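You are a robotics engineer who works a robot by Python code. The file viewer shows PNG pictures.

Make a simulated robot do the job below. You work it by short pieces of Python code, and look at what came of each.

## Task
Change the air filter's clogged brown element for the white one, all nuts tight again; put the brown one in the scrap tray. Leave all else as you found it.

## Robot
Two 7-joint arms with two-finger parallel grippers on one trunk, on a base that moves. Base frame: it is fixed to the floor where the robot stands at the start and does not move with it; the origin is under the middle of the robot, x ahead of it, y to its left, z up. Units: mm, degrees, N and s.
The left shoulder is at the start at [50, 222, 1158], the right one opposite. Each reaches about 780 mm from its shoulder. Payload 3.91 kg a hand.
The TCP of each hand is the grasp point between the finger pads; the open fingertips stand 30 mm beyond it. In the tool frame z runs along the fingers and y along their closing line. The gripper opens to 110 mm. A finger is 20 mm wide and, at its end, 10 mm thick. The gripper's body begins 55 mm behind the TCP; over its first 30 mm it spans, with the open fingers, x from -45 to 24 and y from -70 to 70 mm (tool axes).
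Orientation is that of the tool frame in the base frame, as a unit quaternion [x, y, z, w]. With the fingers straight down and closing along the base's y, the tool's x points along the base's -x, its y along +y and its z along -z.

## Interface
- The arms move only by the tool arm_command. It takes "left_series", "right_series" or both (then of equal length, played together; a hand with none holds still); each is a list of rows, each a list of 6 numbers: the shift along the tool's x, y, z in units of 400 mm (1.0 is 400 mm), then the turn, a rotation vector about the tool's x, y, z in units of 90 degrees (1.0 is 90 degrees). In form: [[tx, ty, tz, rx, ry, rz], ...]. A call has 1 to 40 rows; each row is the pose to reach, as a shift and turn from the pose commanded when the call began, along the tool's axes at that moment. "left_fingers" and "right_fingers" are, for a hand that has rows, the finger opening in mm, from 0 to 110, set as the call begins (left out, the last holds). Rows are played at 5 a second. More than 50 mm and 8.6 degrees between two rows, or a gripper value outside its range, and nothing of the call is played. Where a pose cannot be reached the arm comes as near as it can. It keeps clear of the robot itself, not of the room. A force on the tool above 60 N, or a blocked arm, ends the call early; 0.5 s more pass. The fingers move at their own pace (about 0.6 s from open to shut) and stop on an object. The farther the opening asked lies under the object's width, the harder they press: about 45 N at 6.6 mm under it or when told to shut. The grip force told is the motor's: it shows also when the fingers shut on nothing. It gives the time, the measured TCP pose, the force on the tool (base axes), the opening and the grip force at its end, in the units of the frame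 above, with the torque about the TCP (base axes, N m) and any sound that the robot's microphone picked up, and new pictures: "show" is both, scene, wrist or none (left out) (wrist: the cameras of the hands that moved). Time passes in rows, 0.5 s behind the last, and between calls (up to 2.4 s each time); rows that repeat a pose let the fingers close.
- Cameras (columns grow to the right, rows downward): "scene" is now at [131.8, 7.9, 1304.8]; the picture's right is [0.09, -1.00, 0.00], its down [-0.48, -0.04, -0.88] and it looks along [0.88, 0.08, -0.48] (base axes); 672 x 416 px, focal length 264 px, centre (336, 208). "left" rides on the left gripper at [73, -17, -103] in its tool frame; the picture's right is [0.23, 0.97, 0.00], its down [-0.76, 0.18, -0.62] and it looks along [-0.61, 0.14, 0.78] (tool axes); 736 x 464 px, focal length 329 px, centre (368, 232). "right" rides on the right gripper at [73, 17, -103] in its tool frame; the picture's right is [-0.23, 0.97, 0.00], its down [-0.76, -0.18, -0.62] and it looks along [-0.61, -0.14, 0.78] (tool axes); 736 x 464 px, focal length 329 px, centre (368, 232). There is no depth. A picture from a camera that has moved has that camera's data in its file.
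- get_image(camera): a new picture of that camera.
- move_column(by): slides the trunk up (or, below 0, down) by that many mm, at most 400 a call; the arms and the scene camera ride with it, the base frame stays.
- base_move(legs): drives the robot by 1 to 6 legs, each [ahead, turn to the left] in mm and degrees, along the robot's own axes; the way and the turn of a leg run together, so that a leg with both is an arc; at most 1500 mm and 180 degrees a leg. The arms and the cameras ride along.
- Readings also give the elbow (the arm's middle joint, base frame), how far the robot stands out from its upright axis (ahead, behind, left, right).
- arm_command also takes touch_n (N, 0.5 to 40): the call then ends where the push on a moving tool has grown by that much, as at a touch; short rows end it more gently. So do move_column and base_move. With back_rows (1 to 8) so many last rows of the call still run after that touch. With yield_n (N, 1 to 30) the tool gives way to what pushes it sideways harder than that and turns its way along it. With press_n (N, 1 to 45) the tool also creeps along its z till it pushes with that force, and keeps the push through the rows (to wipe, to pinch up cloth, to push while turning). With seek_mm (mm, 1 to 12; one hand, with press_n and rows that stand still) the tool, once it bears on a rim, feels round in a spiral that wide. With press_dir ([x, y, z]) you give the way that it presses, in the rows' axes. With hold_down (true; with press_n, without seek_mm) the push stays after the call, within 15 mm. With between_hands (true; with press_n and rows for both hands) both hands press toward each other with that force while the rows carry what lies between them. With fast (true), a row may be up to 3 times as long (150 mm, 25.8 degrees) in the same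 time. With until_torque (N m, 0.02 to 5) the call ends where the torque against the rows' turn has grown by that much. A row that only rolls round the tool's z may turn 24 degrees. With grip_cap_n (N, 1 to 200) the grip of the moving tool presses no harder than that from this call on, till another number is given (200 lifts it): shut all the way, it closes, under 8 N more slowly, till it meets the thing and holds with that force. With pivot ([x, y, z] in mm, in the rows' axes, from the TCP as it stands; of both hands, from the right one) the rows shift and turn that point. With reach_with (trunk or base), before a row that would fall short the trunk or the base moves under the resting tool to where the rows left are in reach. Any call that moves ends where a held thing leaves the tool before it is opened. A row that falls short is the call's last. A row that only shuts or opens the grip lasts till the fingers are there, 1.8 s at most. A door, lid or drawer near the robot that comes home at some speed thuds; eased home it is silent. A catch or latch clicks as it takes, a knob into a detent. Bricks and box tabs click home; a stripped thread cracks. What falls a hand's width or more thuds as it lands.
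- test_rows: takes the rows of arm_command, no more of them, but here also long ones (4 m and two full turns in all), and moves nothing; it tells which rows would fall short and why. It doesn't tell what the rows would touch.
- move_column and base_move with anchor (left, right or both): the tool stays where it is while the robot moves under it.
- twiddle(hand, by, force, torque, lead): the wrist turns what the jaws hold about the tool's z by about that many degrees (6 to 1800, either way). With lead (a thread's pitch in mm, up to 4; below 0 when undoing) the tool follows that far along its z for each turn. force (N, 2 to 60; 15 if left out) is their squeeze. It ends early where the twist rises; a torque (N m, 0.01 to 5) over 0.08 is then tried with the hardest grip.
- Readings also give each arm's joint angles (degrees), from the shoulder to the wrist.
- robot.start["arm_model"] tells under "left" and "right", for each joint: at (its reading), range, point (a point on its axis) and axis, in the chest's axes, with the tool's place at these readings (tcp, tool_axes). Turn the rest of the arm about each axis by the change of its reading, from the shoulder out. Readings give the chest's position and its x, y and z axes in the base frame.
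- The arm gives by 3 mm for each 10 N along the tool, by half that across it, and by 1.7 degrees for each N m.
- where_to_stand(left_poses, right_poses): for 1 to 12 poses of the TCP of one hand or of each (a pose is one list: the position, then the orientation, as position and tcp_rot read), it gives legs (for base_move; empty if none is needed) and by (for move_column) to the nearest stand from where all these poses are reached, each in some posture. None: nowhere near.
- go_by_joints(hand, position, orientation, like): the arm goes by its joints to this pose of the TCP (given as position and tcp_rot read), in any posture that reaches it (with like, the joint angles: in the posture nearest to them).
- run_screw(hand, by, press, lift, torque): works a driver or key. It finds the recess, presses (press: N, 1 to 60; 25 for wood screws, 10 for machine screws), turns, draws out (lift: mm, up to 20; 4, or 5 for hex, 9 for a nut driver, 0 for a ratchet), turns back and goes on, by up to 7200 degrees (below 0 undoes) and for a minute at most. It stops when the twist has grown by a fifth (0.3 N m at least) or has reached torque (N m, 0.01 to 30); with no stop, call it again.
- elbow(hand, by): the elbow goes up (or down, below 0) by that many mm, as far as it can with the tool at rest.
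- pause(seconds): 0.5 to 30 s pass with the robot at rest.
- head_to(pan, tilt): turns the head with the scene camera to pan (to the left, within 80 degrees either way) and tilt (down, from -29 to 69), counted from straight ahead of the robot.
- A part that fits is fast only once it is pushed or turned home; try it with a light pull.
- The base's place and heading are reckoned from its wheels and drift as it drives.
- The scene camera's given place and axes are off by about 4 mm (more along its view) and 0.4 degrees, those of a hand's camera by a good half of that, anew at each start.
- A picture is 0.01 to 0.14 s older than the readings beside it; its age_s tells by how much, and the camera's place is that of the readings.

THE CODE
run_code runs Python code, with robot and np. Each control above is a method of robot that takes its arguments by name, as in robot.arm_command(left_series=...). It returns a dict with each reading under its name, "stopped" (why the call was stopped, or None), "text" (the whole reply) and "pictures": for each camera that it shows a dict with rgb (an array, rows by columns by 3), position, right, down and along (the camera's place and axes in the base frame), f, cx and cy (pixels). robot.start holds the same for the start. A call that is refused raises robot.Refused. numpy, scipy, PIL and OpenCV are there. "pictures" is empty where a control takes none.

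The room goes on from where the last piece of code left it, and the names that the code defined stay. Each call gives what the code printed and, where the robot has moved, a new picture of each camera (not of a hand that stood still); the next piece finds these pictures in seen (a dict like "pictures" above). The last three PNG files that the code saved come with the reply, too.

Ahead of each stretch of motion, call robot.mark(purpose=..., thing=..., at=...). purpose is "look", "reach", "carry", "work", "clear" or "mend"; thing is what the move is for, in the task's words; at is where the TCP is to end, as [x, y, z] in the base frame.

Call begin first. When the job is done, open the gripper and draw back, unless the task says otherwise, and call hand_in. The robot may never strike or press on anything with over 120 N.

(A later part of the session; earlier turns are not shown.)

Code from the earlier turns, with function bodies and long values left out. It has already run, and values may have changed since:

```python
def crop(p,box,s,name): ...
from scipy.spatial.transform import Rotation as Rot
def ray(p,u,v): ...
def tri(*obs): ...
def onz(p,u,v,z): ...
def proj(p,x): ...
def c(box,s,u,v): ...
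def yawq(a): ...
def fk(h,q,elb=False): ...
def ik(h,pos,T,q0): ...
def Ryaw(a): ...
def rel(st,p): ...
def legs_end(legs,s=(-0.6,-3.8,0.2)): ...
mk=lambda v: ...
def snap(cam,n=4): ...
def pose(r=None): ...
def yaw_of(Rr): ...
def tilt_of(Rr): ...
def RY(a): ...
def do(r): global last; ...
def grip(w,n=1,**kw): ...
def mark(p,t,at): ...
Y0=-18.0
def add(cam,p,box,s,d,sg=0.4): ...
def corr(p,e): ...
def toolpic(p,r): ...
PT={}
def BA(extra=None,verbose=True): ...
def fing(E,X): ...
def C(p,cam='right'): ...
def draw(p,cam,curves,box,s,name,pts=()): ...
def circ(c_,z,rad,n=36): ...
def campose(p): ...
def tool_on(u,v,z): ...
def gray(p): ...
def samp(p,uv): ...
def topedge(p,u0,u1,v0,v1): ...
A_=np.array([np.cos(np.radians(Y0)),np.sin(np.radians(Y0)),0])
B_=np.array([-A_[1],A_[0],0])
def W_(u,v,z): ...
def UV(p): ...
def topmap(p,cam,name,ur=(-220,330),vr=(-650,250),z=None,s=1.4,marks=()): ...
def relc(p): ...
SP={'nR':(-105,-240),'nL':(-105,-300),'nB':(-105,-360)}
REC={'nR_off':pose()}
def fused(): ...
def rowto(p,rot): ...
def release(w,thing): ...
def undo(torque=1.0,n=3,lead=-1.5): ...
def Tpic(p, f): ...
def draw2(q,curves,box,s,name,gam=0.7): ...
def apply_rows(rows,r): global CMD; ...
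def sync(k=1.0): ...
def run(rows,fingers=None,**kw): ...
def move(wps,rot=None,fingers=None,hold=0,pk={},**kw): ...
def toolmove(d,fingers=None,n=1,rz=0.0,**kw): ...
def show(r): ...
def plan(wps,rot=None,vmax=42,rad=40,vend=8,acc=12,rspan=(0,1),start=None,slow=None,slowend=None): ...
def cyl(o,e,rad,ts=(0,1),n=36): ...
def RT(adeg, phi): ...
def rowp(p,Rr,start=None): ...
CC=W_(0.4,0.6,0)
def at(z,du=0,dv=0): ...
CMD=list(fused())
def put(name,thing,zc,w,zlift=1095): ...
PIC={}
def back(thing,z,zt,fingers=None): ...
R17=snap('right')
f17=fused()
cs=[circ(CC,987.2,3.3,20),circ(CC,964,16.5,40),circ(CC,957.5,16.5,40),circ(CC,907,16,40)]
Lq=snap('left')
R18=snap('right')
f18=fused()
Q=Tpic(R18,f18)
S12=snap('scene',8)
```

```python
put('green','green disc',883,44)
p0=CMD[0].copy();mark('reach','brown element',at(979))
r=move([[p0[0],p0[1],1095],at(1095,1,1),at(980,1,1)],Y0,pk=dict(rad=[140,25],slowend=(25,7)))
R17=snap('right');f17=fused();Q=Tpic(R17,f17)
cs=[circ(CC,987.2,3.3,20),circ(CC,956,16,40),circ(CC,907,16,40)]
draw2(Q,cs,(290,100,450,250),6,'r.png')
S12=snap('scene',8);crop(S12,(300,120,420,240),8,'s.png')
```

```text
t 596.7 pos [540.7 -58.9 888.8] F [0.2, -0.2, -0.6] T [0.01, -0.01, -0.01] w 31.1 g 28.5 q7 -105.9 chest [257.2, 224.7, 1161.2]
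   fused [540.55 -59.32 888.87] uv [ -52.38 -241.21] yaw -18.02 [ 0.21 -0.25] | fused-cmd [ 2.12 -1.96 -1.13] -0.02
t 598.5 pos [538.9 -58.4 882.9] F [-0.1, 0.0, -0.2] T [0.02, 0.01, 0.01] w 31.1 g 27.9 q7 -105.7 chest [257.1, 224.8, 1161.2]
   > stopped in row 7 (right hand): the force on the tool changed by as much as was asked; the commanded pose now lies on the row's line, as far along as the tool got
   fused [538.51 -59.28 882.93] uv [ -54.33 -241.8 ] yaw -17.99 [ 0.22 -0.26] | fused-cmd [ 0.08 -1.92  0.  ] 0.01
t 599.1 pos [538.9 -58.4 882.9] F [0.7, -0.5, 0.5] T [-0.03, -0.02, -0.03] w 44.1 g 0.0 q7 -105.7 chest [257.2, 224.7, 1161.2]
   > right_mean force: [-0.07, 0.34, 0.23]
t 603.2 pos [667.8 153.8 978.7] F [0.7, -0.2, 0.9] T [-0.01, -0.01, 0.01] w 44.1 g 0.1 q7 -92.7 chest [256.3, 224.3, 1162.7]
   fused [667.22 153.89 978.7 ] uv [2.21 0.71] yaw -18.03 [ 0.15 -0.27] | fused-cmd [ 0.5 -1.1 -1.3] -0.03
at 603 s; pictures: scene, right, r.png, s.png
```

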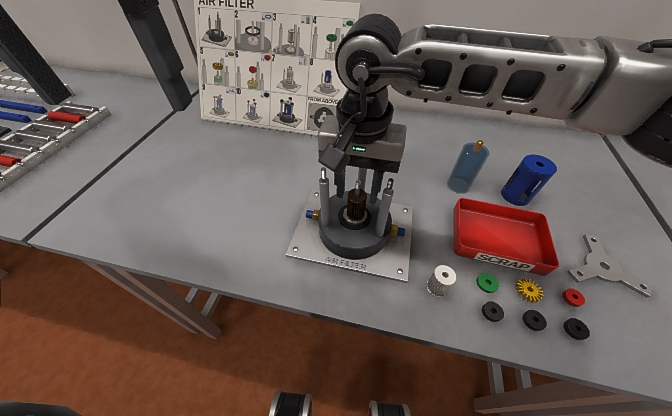

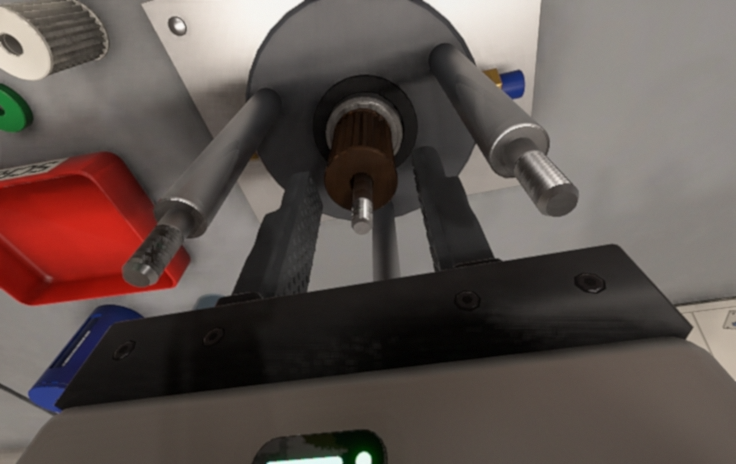

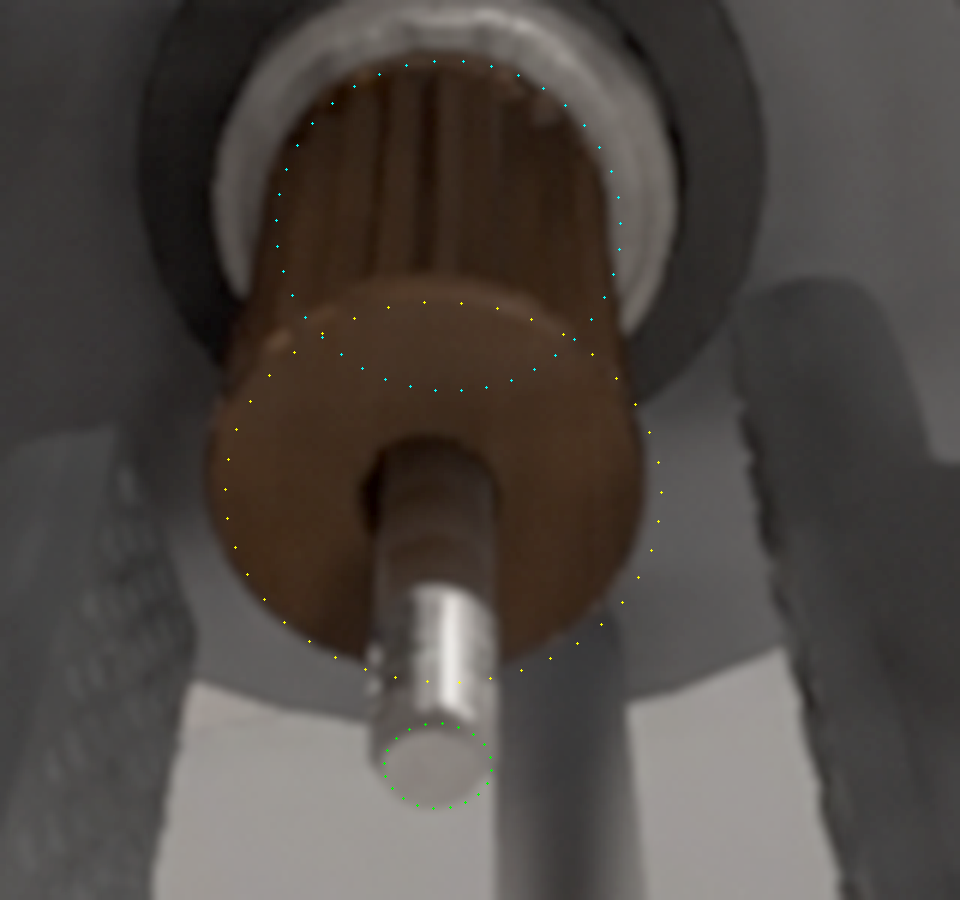

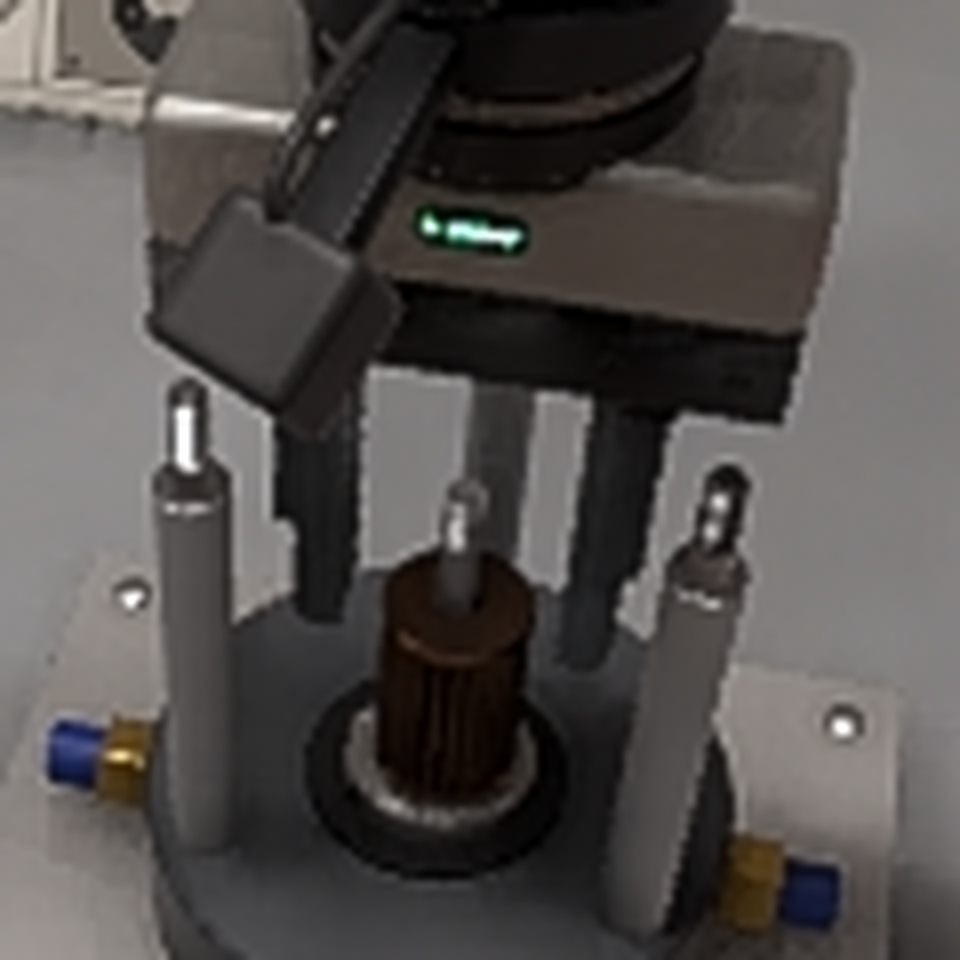

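```python
grip(20)
REC['brown_on']=fused();PIC['brown_on']=snap('right');print(fused()[0])
mark('carry','brown element',W_(45,-270,930))
r=move([CMD[0]+[0,0,88]],None,touch_n=12,pk=dict(vmax=5,vend=3))
REC['brown_hover']=fused();PIC['brown_hover']=snap('right');crop(PIC['brown_hover'],(290,50,450,240),5,'r.png')
S12=snap('scene',8);crop(S12,(320,120,400,235),9,'s.png')
```

```text
t 604.1 pos [667.8 153.9 978.7] F [0.5, -0.9, 0.4] T [0.0, -0.04, -0.01] w 31.7 g 31.1 q7 -92.7 chest [256.3, 224.3, 1162.7]
   > right_mean force: [0.16, -0.01, 0.29]
[667.2  154.01 978.71]
t 608.1 pos [ 668.7  153.9 1067.1] F [-0.3, -0.2, -0.4] T [0.01, -0.03, 0.0] w 31.7 g 31.3 q7 -93.7 chest [257.1, 224.6, 1161.4]
   fused [ 667.98  154.26 1066.56] uv [2.81 1.3 ] yaw -18.03 [ 0.15 -0.2 ] | fused-cmd [ 1.25 -0.73 -1.44] -0.03
at 608 s; pictures: scene, right, r.png, s.png
```

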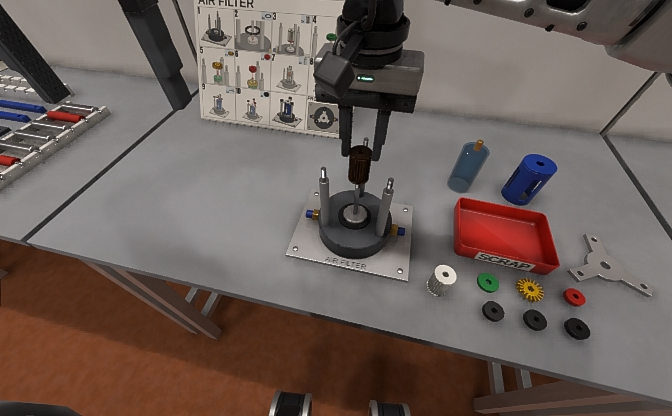

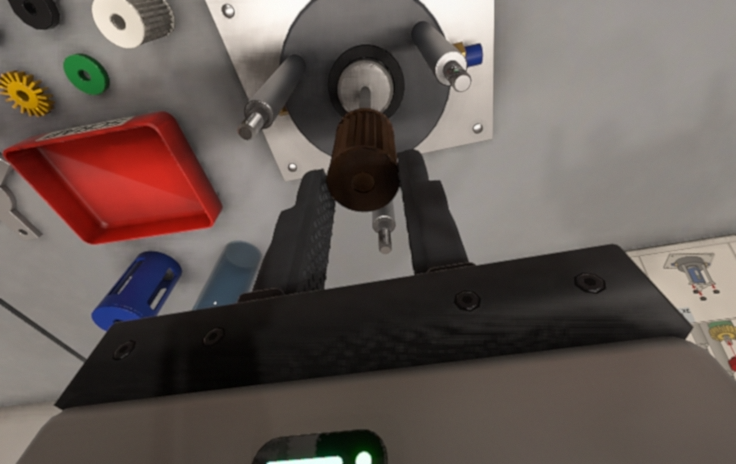

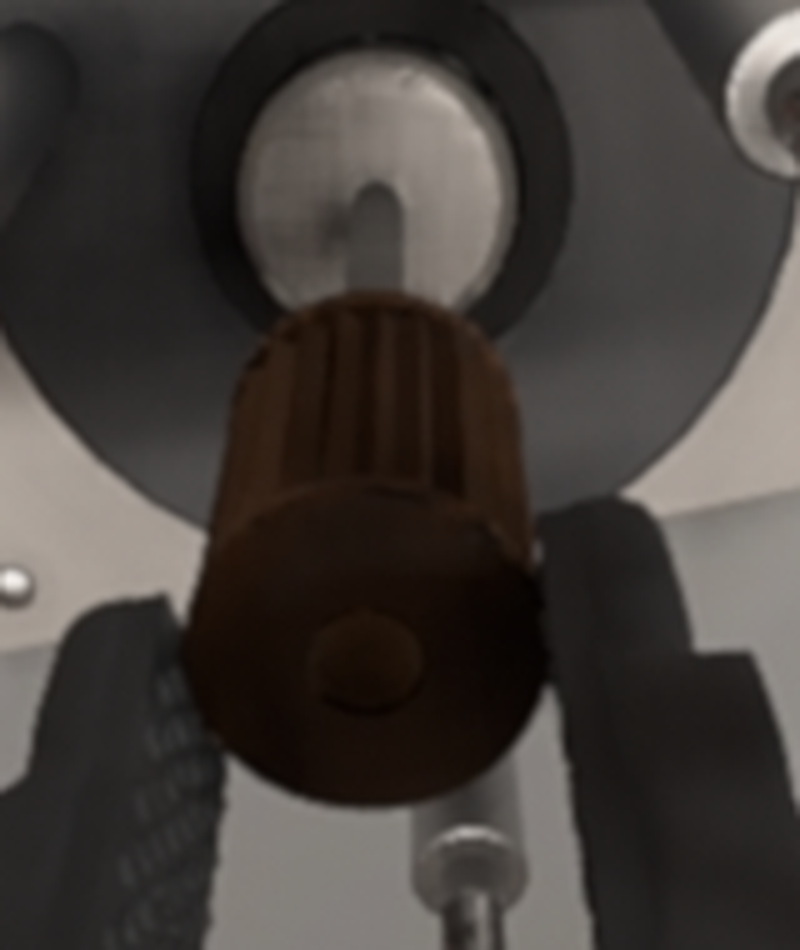

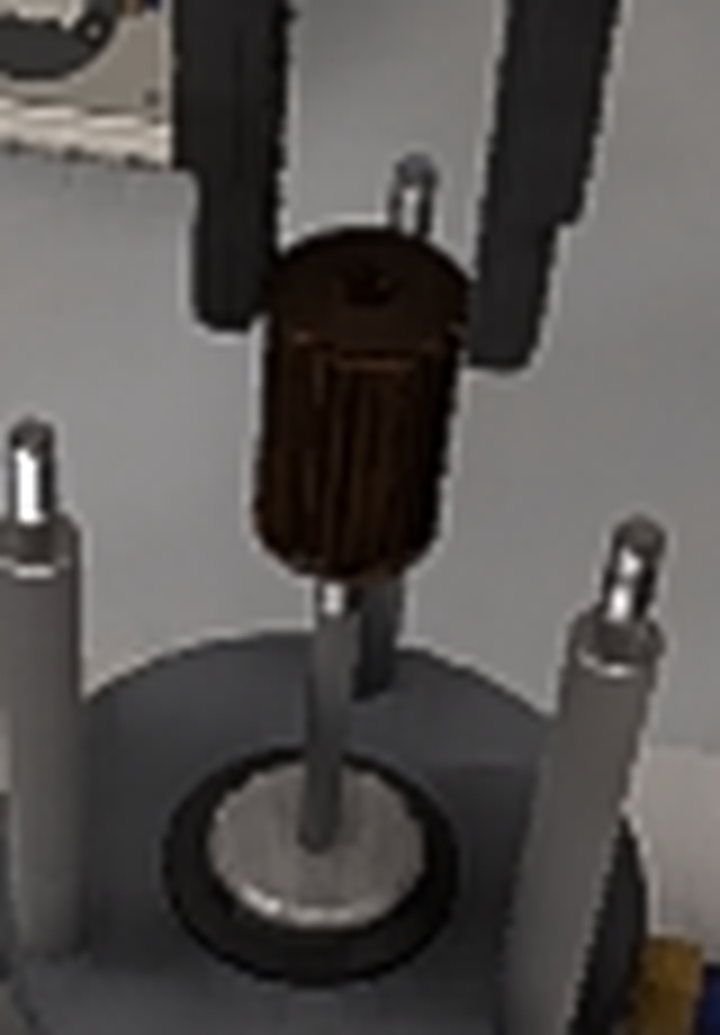

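```python
p0=CMD[0].copy();SP['tray']=(42,-268)
r=move([[p0[0],p0[1],1135],W_(20,-140,1125),W_(*SP['tray'],1040),W_(*SP['tray'],935)],Y0,pk=dict(rad=[25,70,60]))
assert not r['stopped']
r=move([W_(*SP['tray'],918)],Y0,touch_n=3,pk=dict(vmax=2,vend=2))
assert r['stopped'] and 'force' in r['stopped']
release(46,'brown element')
Wp=PT['W']+[0.6,0.3,0]
p0=CMD[0].copy();mark('reach','white element',[Wp[0],Wp[1],923])
r=move([[p0[0],p0[1],975],[Wp[0],Wp[1],975],[Wp[0],Wp[1],945]],Y0,pk=dict(rad=[25,20],vmax=30))
R17=snap('right');f17=fused();Q=Tpic(R17,f17)
draw2(Q,[circ(Wp,900,16,40),circ(Wp,900,5,20),circ(Wp,851,16,40)],(290,80,450,230),6,'r.png',gam=1)
S12=snap('scene',8);crop(S12,(400,180,600,340),5,'s.png')
```

```text
t 611.4 pos [ 623.6 -112.3  934.9] F [1.0, -0.2, -0.4] T [-0.03, 0.03, 0.0] w 31.7 g 31.2 q7 -123.3 chest [255.8, 224.3, 1161.3]
   fused [ 623.2  -112.91  934.93] uv [  42.78 -266.64] yaw -17.95 [ 0.15 -0.23] | fused-cmd [ 1.17  1.06 -0.07] 0.05
t 613.1 pos [ 623.9 -114.6  927.2] F [-0.7, 0.5, -0.2] T [-0.04, 0.01, -0.02] w 31.7 g 30.8 q7 -123.5 chest [255.8, 224.3, 1161.3]
   > stopped in row 6 (right hand): the force on the tool changed by as much as was asked; the commanded pose now lies on the row's line, as far along as the tool got
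   fused [ 622.83 -115.    926.8 ] uv [  43.08 -268.74] yaw -17.96 [ 0.12 -0.24] | fused-cmd [ 0.8  -1.03 -0.02] 0.04
t 613.7 pos [ 624.  -114.6  927.1] F [-0.5, -0.6, 0.1] T [0.01, -0.01, -0.01] w 46.9 g 0.0 q7 -123.5 chest [255.9, 224.2, 1161.3]
   > right_mean force: [0.1, -0.08, 0.08]
t 616.1 pos [540.5  30.1 944.1] F [0.6, -0.8, 0.5] T [-0.04, -0.01, 0.03] w 46.9 g 0.0 q7 -86.7 chest [256.9, 224.1, 1164.6]
   fused [539.96  30.51 943.51] uv [ -80.7  -155.96] yaw -18.02 [ 0.16 -0.26] | fused-cmd [ 1.36 -0.19 -1.49] -0.02
at 616 s; pictures: scene, right, r.png, s.png
```

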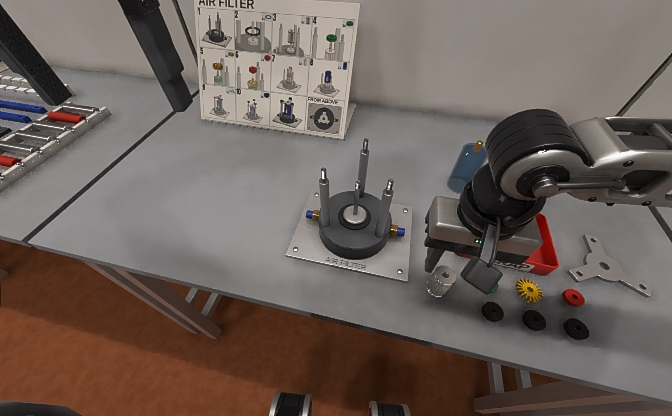

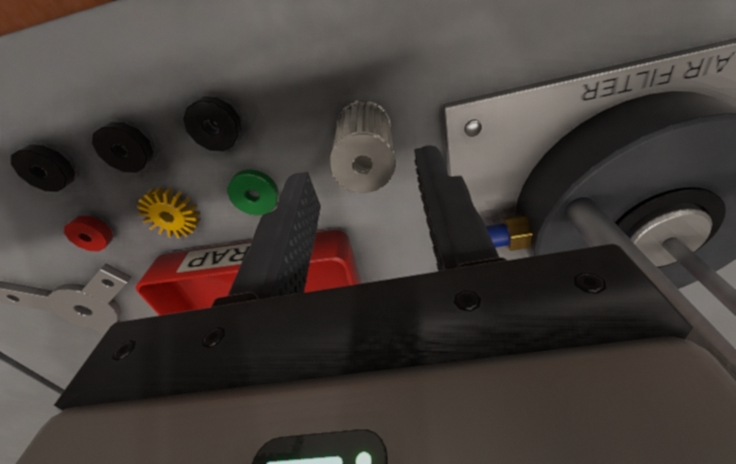

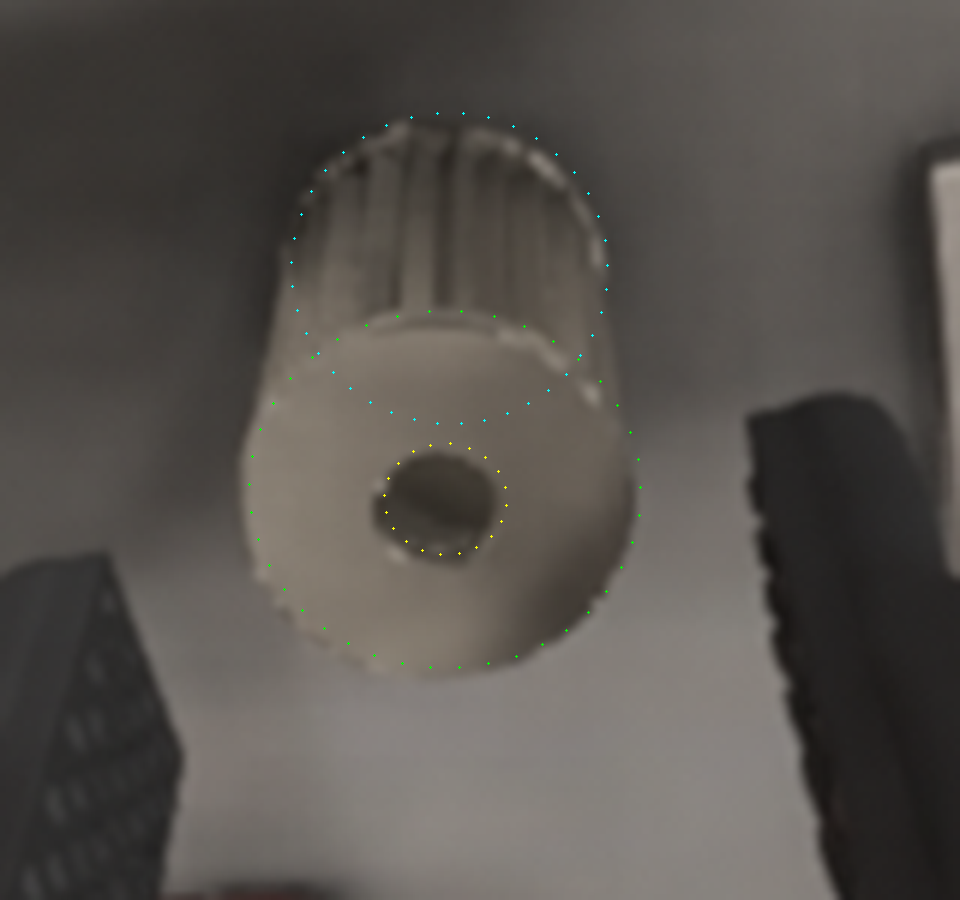

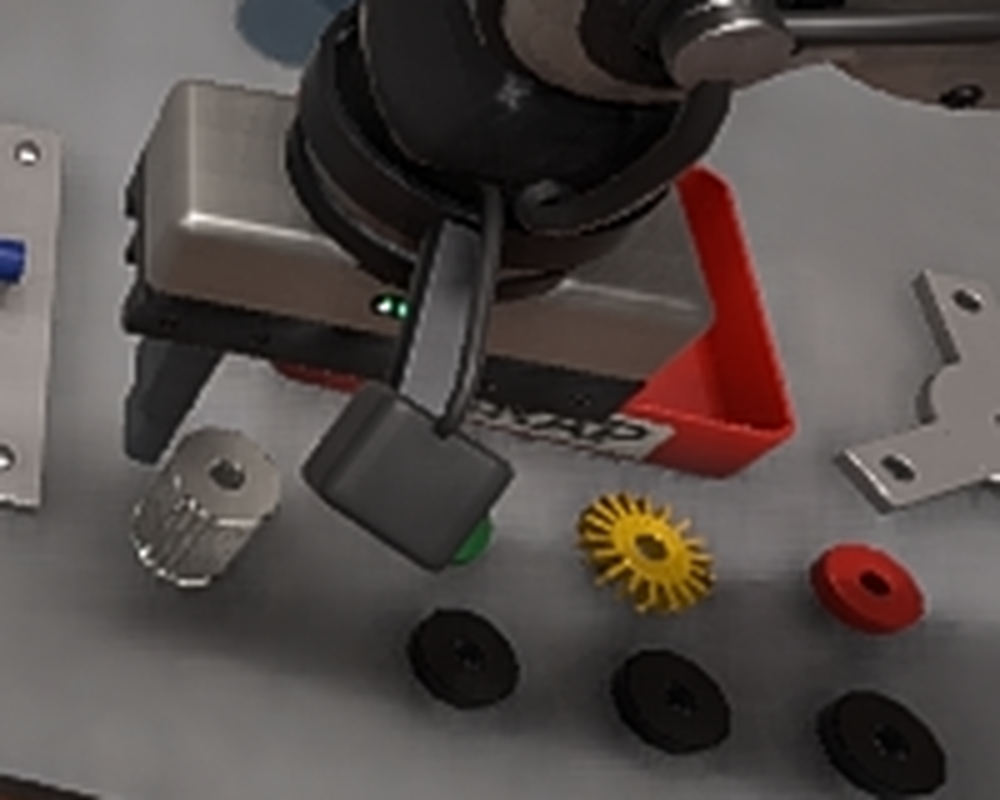

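```python
Wq=onz(Q,290+437/6,80+508/6,900.3);print(Wq,UV(Wq))
CMD[0]=CMD[0]+[0.9,-0.9,-1.0];CMD[1]=fused()[1]
r=move([Wq+A_*1.0+[0,0,23.3]],Y0,fingers=41,pk=dict(vmax=6,vend=2,acc=2))
grip(20)
REC['white_pick']=fused();PIC['white_pick']=snap('right');print(fused()[0])
Q=Tpic(PIC['white_pick'],REC['white_pick'])
draw2(Q,[circ(Wq,900.3,16,40),circ(Wq,900.3,5,20),circ(Wq,851,16,40)],(290,80,450,230),6,'r.png',gam=1)
```

```text
[538.7   29.83 900.3 ] [ -81.68 -157.  ]
t 617.8 pos [540.3  28.5 923.2] F [-0.1, -0.8, 0.3] T [-0.04, -0.05, -0.01] w 41.5 g 0.1 q7 -87.3 chest [256.9, 224.2, 1164.6]
   fused [539.49  28.2  923.2 ] uv [ -80.43 -158.3 ] yaw -18.07 [0.27 0.29] | fused-cmd [-0.16 -1.31 -0.4 ] -0.07
t 618.9 pos [540.2  28.6 923.4] F [-0.5, 0.3, 2.6] T [-0.02, -0.03, 0.04] w 30.8 g 31.5 q7 -87.4 chest [256.7, 224.2, 1164.7]
   > right_mean force: [-0.35, -0.2, 0.81]
[539.4   28.32 923.36]
at 619 s; pictures: scene, right, r.png
```

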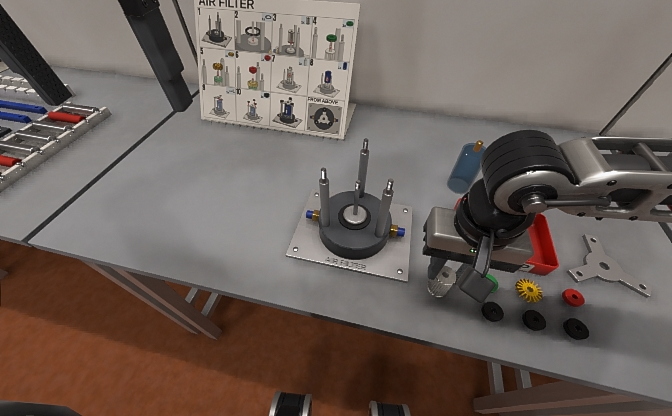

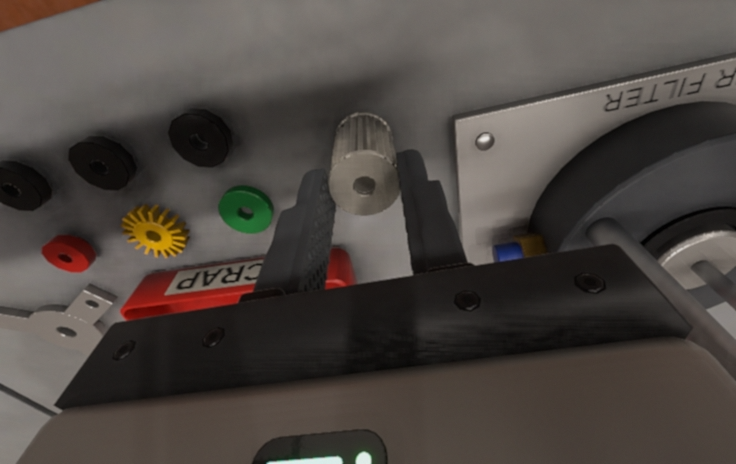

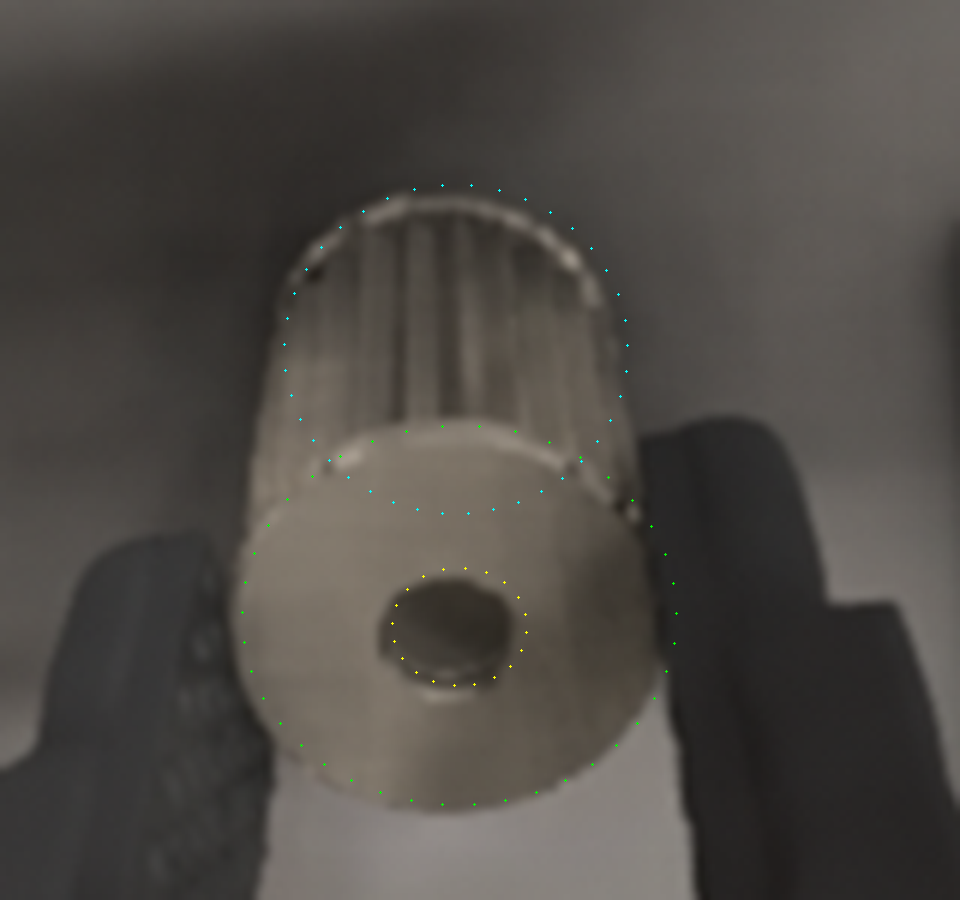

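```python
fp=REC['white_pick']
etop=tool_on(290+445/6,80+635/6,23.0);ebot=etop+fp[1].inv().apply([0,0,-49.3]);print(etop,ebot)
Rw=Rot.from_euler('z',Y0-yaw_of(fp[1]),degrees=True)*fp[1]   # keep the element as upright as it stood
Rc=CMD[1]
tg=at(987.2+5)-Rw.apply(ebot);print(tg)
p0=CMD[0].copy();mark('carry','white element',tg+[0,0,-86])
r=move([[p0[0],p0[1],1135],[tg[0],tg[1],1135],tg],None,pk=dict(rad=[60,30],slowend=(20,7)))
assert not r['stopped']
Rh=snap('right');fh=fused();Q=Tpic(Rh,fh)
def tcirc(cen,rad,n=36): return [np.array(cen)+[rad*np.cos(t),rad*np.sin(t),0] for t in np.linspace(0,2*np.pi,n,endpoint=False)]
def tw(f,pts): return [f[0]+f[1].apply(x) for x in pts]
STUD={k:CC+55*(A_*np.cos(np.radians(a))+B_*np.sin(np.radians(a)))+[0,0,1028.7] for k,a in(('sB',-0.15),('sL',119.85),('sR',239.85))}
draw2(Q,[tw(fh,tcirc(ebot,16)),tw(fh,tcirc(etop,16)),circ(CC,987.2,4,16)]+[circ(v,1028.7,3.3,14) for v in STUD.values()],(225,45,485,265),5,'r.png',gam=0.9)
S12=snap('scene',8);crop(S12,(330,130,390,230),10,'s.png')
```

```text
[ 0.92 -0.13 23.  ] [ 1.08 -0.47 72.3 ]
[ 666.26  154.06 1064.5 ]
t 622.6 pos [ 666.4  155.4 1065.4] F [0.6, 0.0, -0.2] T [-0.01, 0.02, 0.0] w 30.8 g 31.3 q7 -93.8 chest [257.4, 223.7, 1162.9]
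   fused [ 666.38  154.43 1065.18] uv [1.25 0.96] yaw -18.11 [0.17 0.22] | fused-cmd [0.12 0.37 0.67] -0.11
at 623 s; pictures: scene, right, r.png, s.png
```

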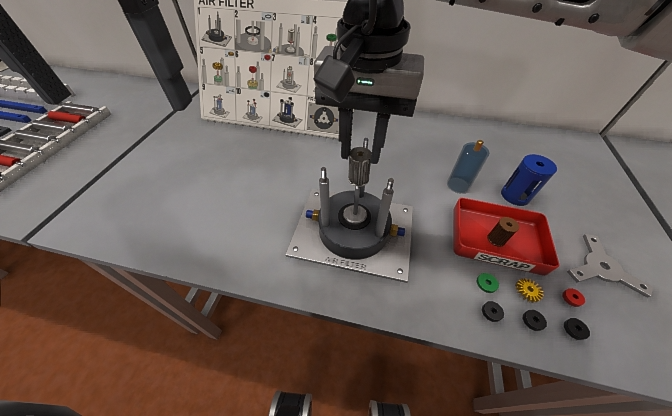

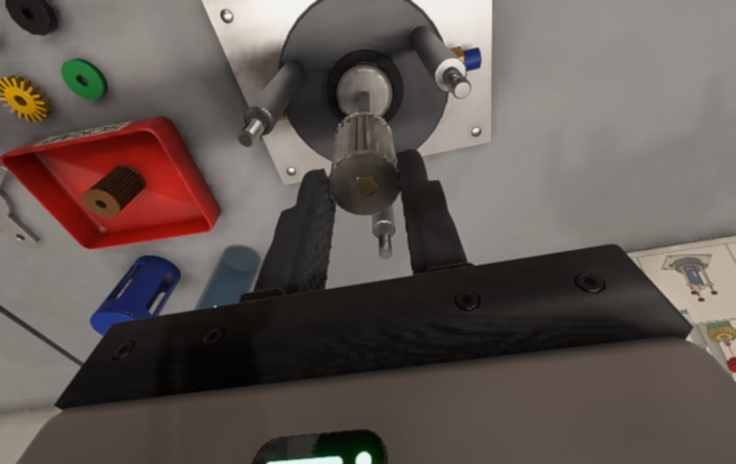

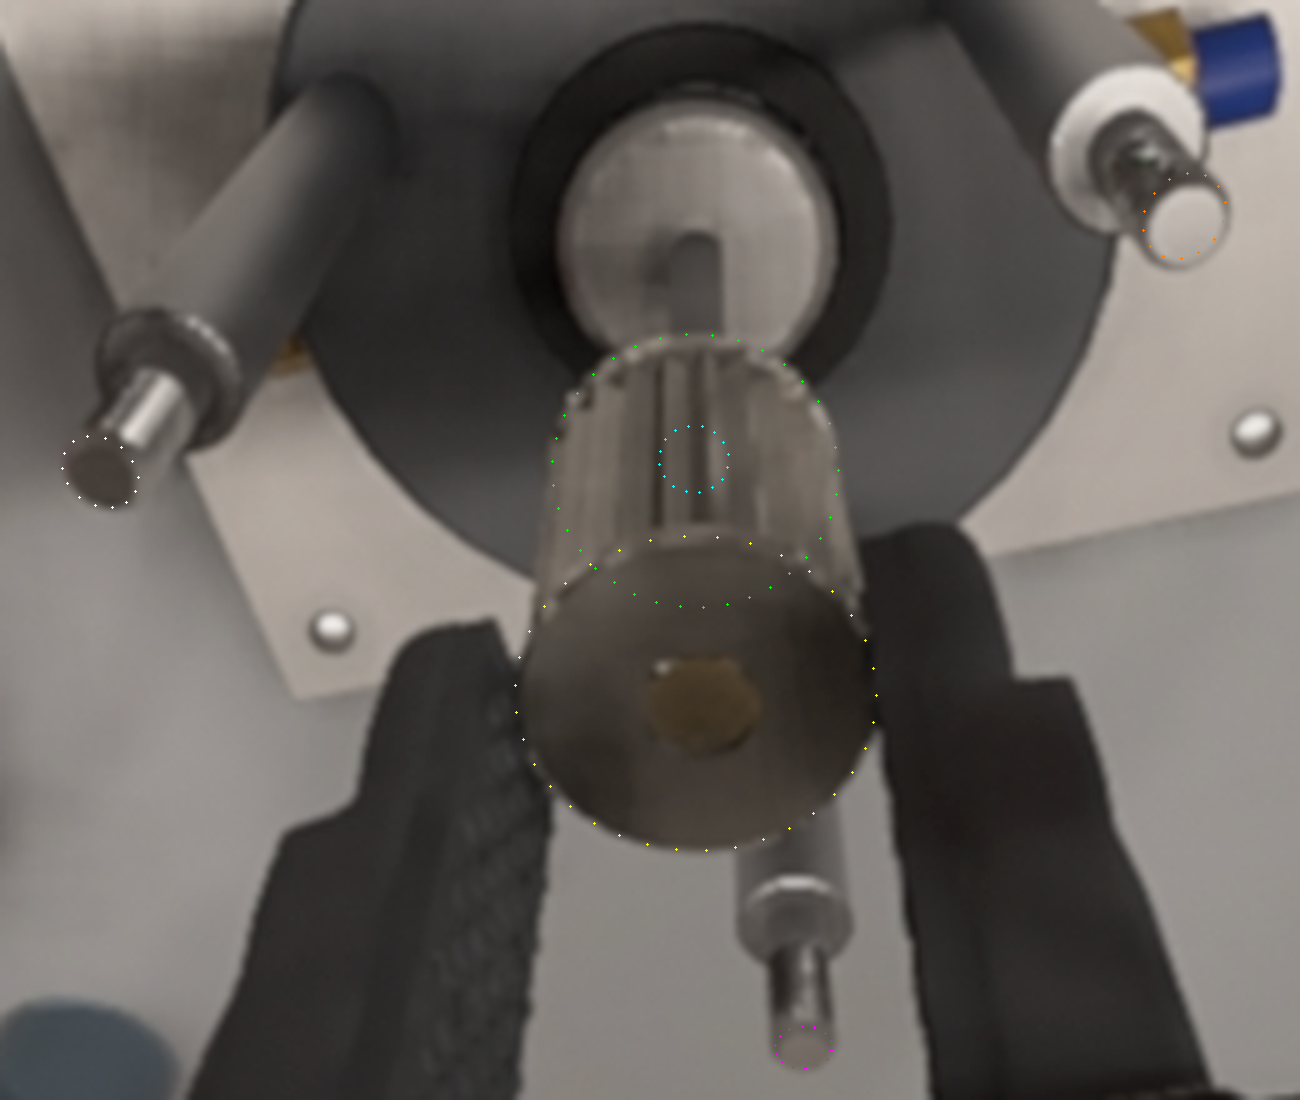

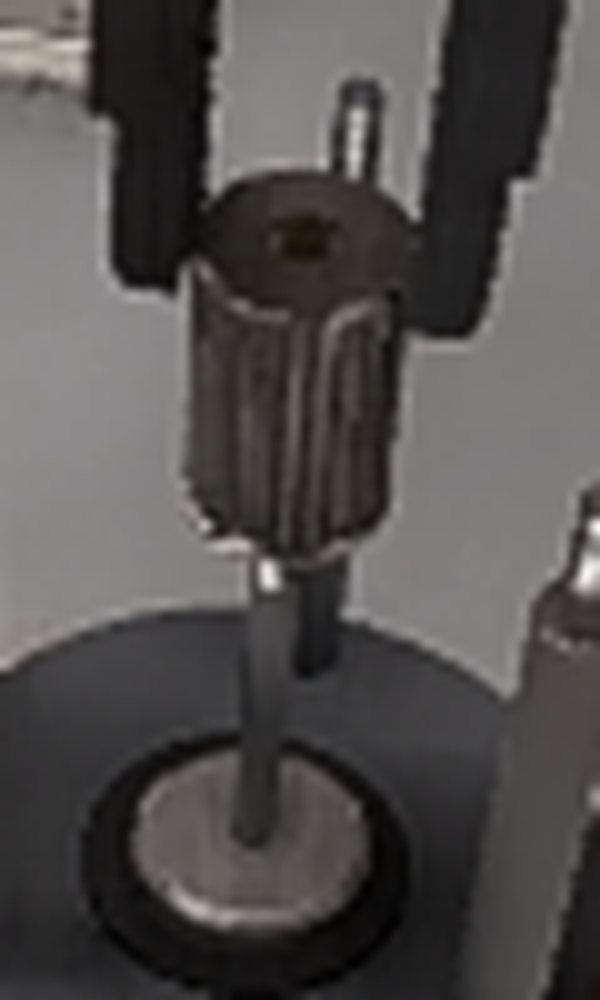

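```python
mark('work','white element',[CMD[0][0],CMD[0][1],978])
r=move([[CMD[0][0],CMD[0][1]-0.2,975.5]],None,touch_n=4,pk=dict(vmax=4,vend=2,acc=1))
Rh=snap('right');fh=fused();Q=Tpic(Rh,fh)
draw2(Q,[circ(CC,987.2,3.3,20),circ(CC,954.8,16,40),circ(CC,905.5,16,40)],(290,90,450,250),6,'r.png')
S12=snap('scene',8);crop(S12,(320,160,400,240),10,'s.png')
```

```text
t 624.5 pos [ 666.1  154.4 1047.1] F [-0.5, -0.5, 0.8] T [0.01, 0.0, -0.01] w 30.8 g 31.3 q7 -93.4 chest [257.5, 223.6, 1162.8]
   > stopped in row 7 (right hand): the force on the tool changed by as much as was asked; the commanded pose now lies on the row's line, as far along as the tool got
   fused [ 665.46  154.3  1047.42] uv [0.41 0.55] yaw -18.09 [0.17 0.24] | fused-cmd [-0.8   0.28  0.09] -0.09
at 624 s; pictures: scene, right, r.png, s.png
```

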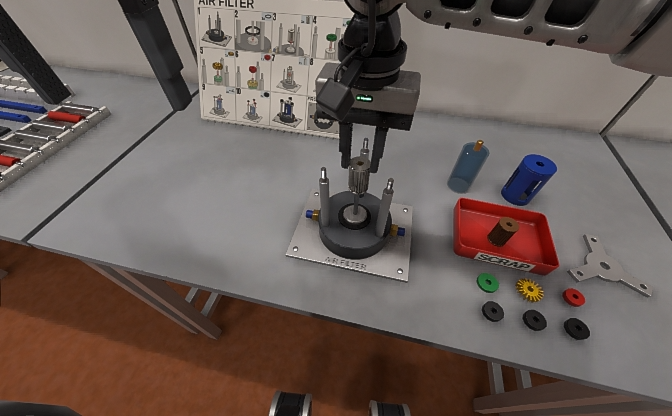

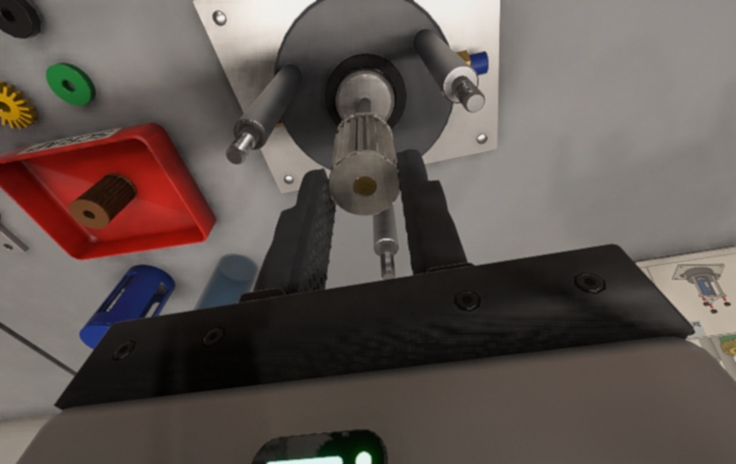

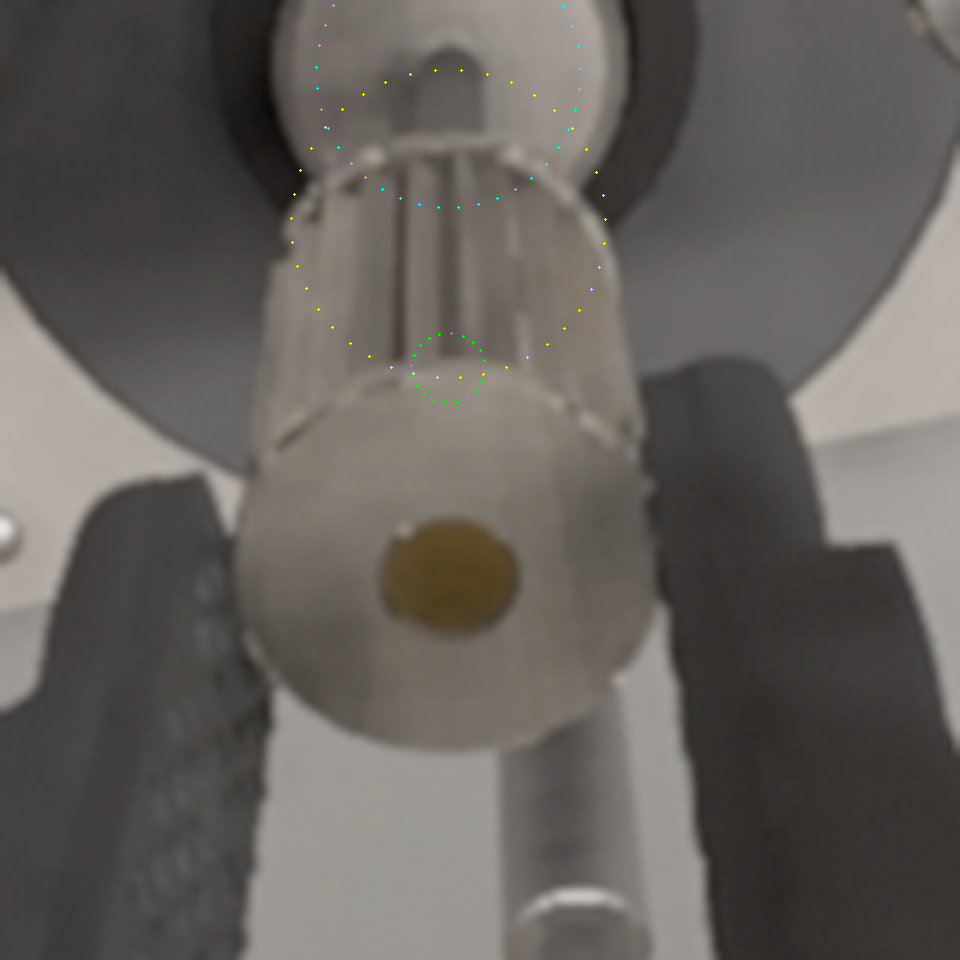

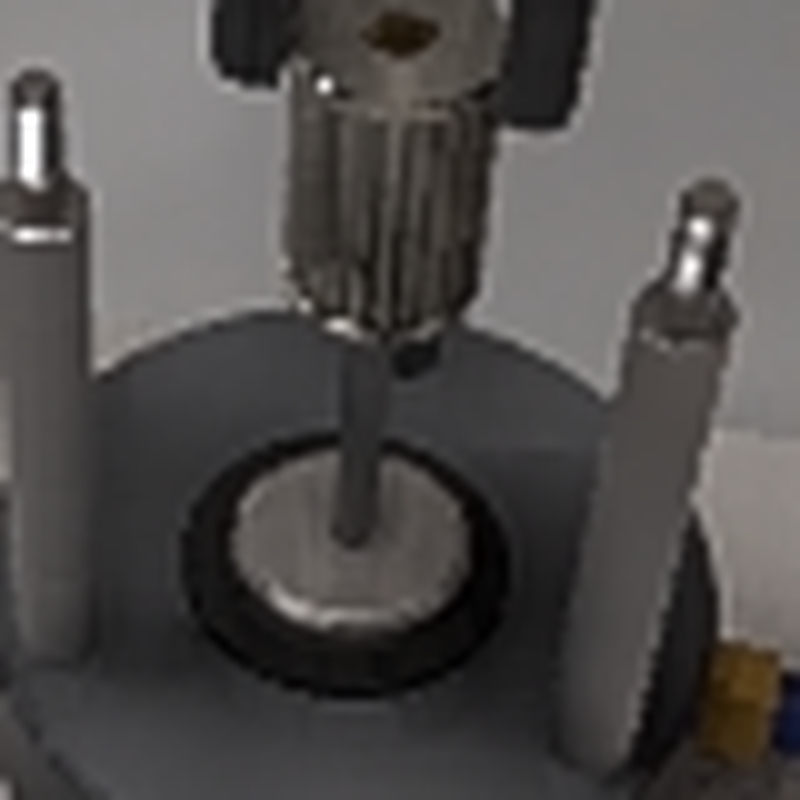

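```python
p=CMD[0]+A_*1.0+B_*0.2
r=move([p+[0,0,0.5],[p[0],p[1],975.5]],None,touch_n=4,pk=dict(vmax=4,vend=1.2,acc=1,rad=0.3))
Rh=snap('right');fh=fused();Q=Tpic(Rh,fh)
draw2(Q,[circ(CC,987.2,3.3,20),circ(CC,954.8,16,40),circ(CC,905.5,16,40)],(290,90,450,250),6,'r.png')
S12=snap('scene',8);crop(S12,(320,160,400,240),10,'s.png')
```

```text
t 628.4 pos [666.8 154.9 995.4] F [-3.4, 0.2, -1.1] T [-0.01, 0.08, -0.01] w 30.8 g 31.7 q7 -93.0 chest [257.2, 223.7, 1162.8]
   > stopped in row 17 (right hand): the force on the tool changed by as much as was asked; the commanded pose now lies on the row's line, as far along as the tool got
   fused [666.2  154.17 995.15] uv [1.16 0.66] yaw -17.98 [0.02 0.3 ] | fused-cmd [-1.07  0.27  0.05] 0.02
at 628 s; pictures: scene, right, r.png, s.png
```

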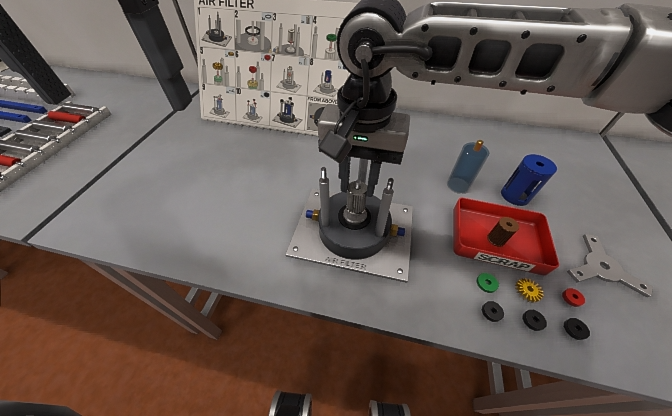

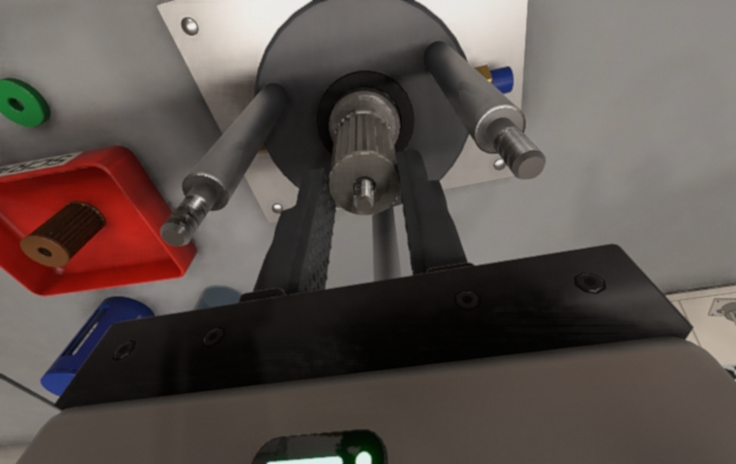

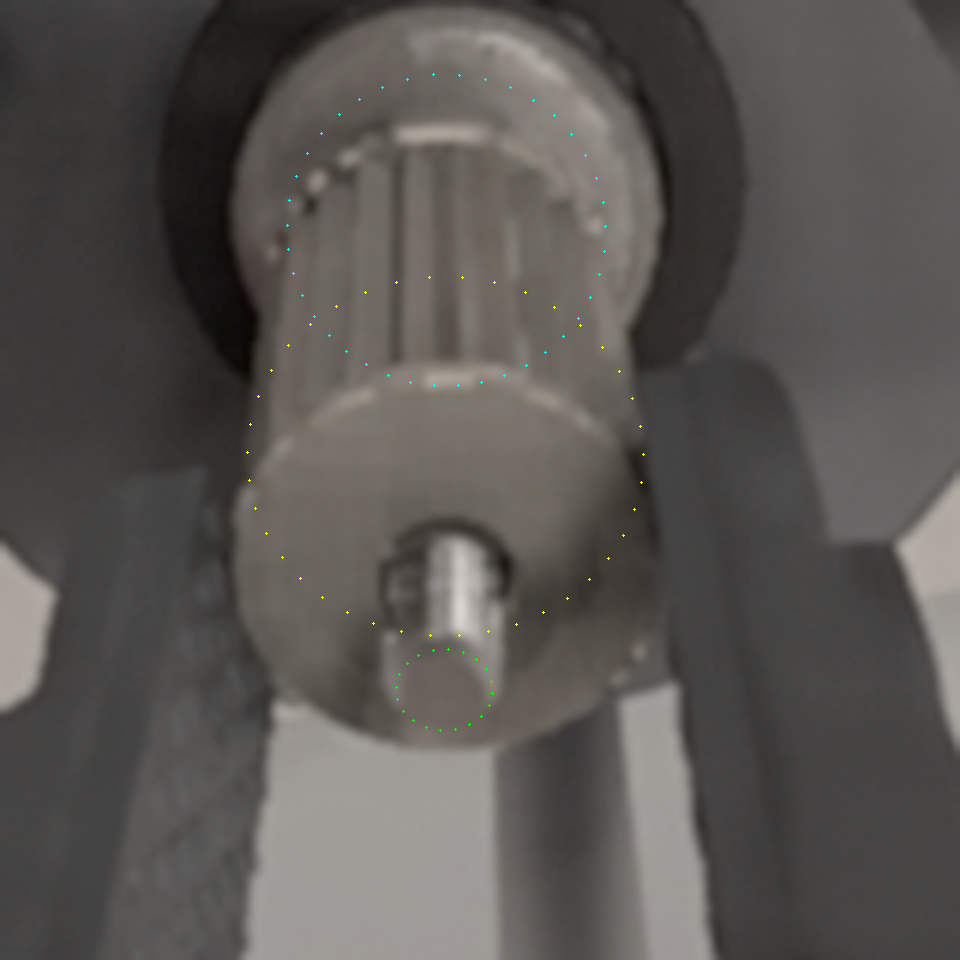

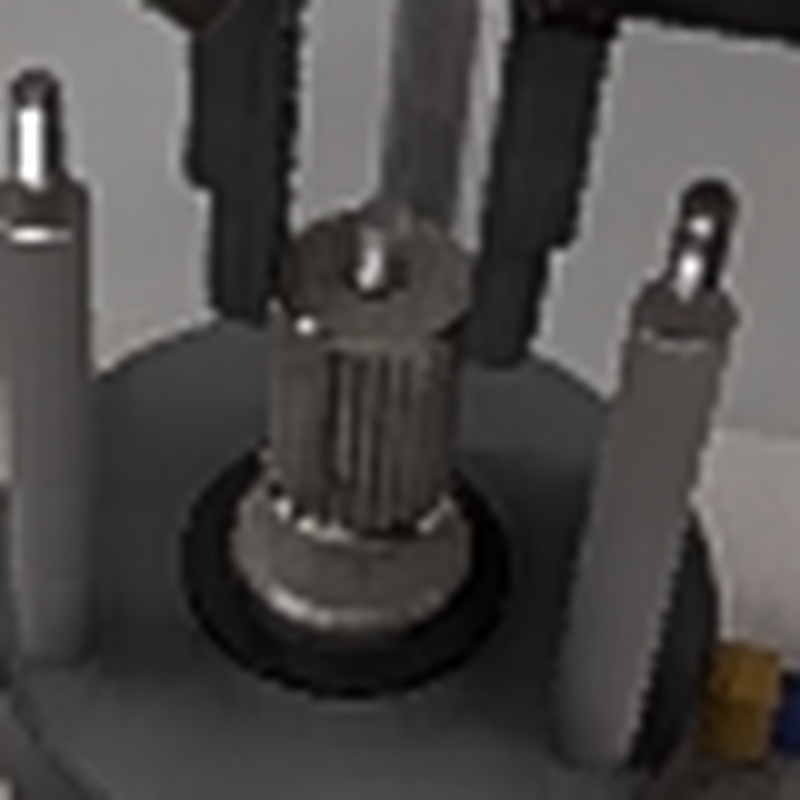

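```python
p=CMD[0]-A_*0.8
r=move([[p[0],p[1],975.5]],None,touch_n=6,pk=dict(vmax=3,vend=2,acc=1))
Rh=snap('right');fh=fused();Q=Tpic(Rh,fh)
draw2(Q,[circ(CC,987.2,3.3,20),circ(CC,954.8,16,40),circ(CC,905.5,16,40)],(290,90,450,250),6,'r.png')
S12=snap('scene',8);crop(S12,(320,160,400,240),10,'s.png')
```

```text
t 630.6 pos [667.  154.5 980.8] F [-1.2, 0.9, 0.4] T [-0.01, 0.05, 0.03] w 30.8 g 30.8 q7 -92.8 chest [257.1, 223.7, 1162.8]
   > stopped in row 8 (right hand): the force on the tool changed by as much as was asked; the commanded pose now lies on the row's line, as far along as the tool got
   fused [666.6 154.3 980.2] uv [1.49 0.91] yaw -17.98 [0.1  0.26] | fused-cmd [-0.1   0.22  0.03] 0.02
at 631 s; pictures: scene, right, r.png, s.png
```

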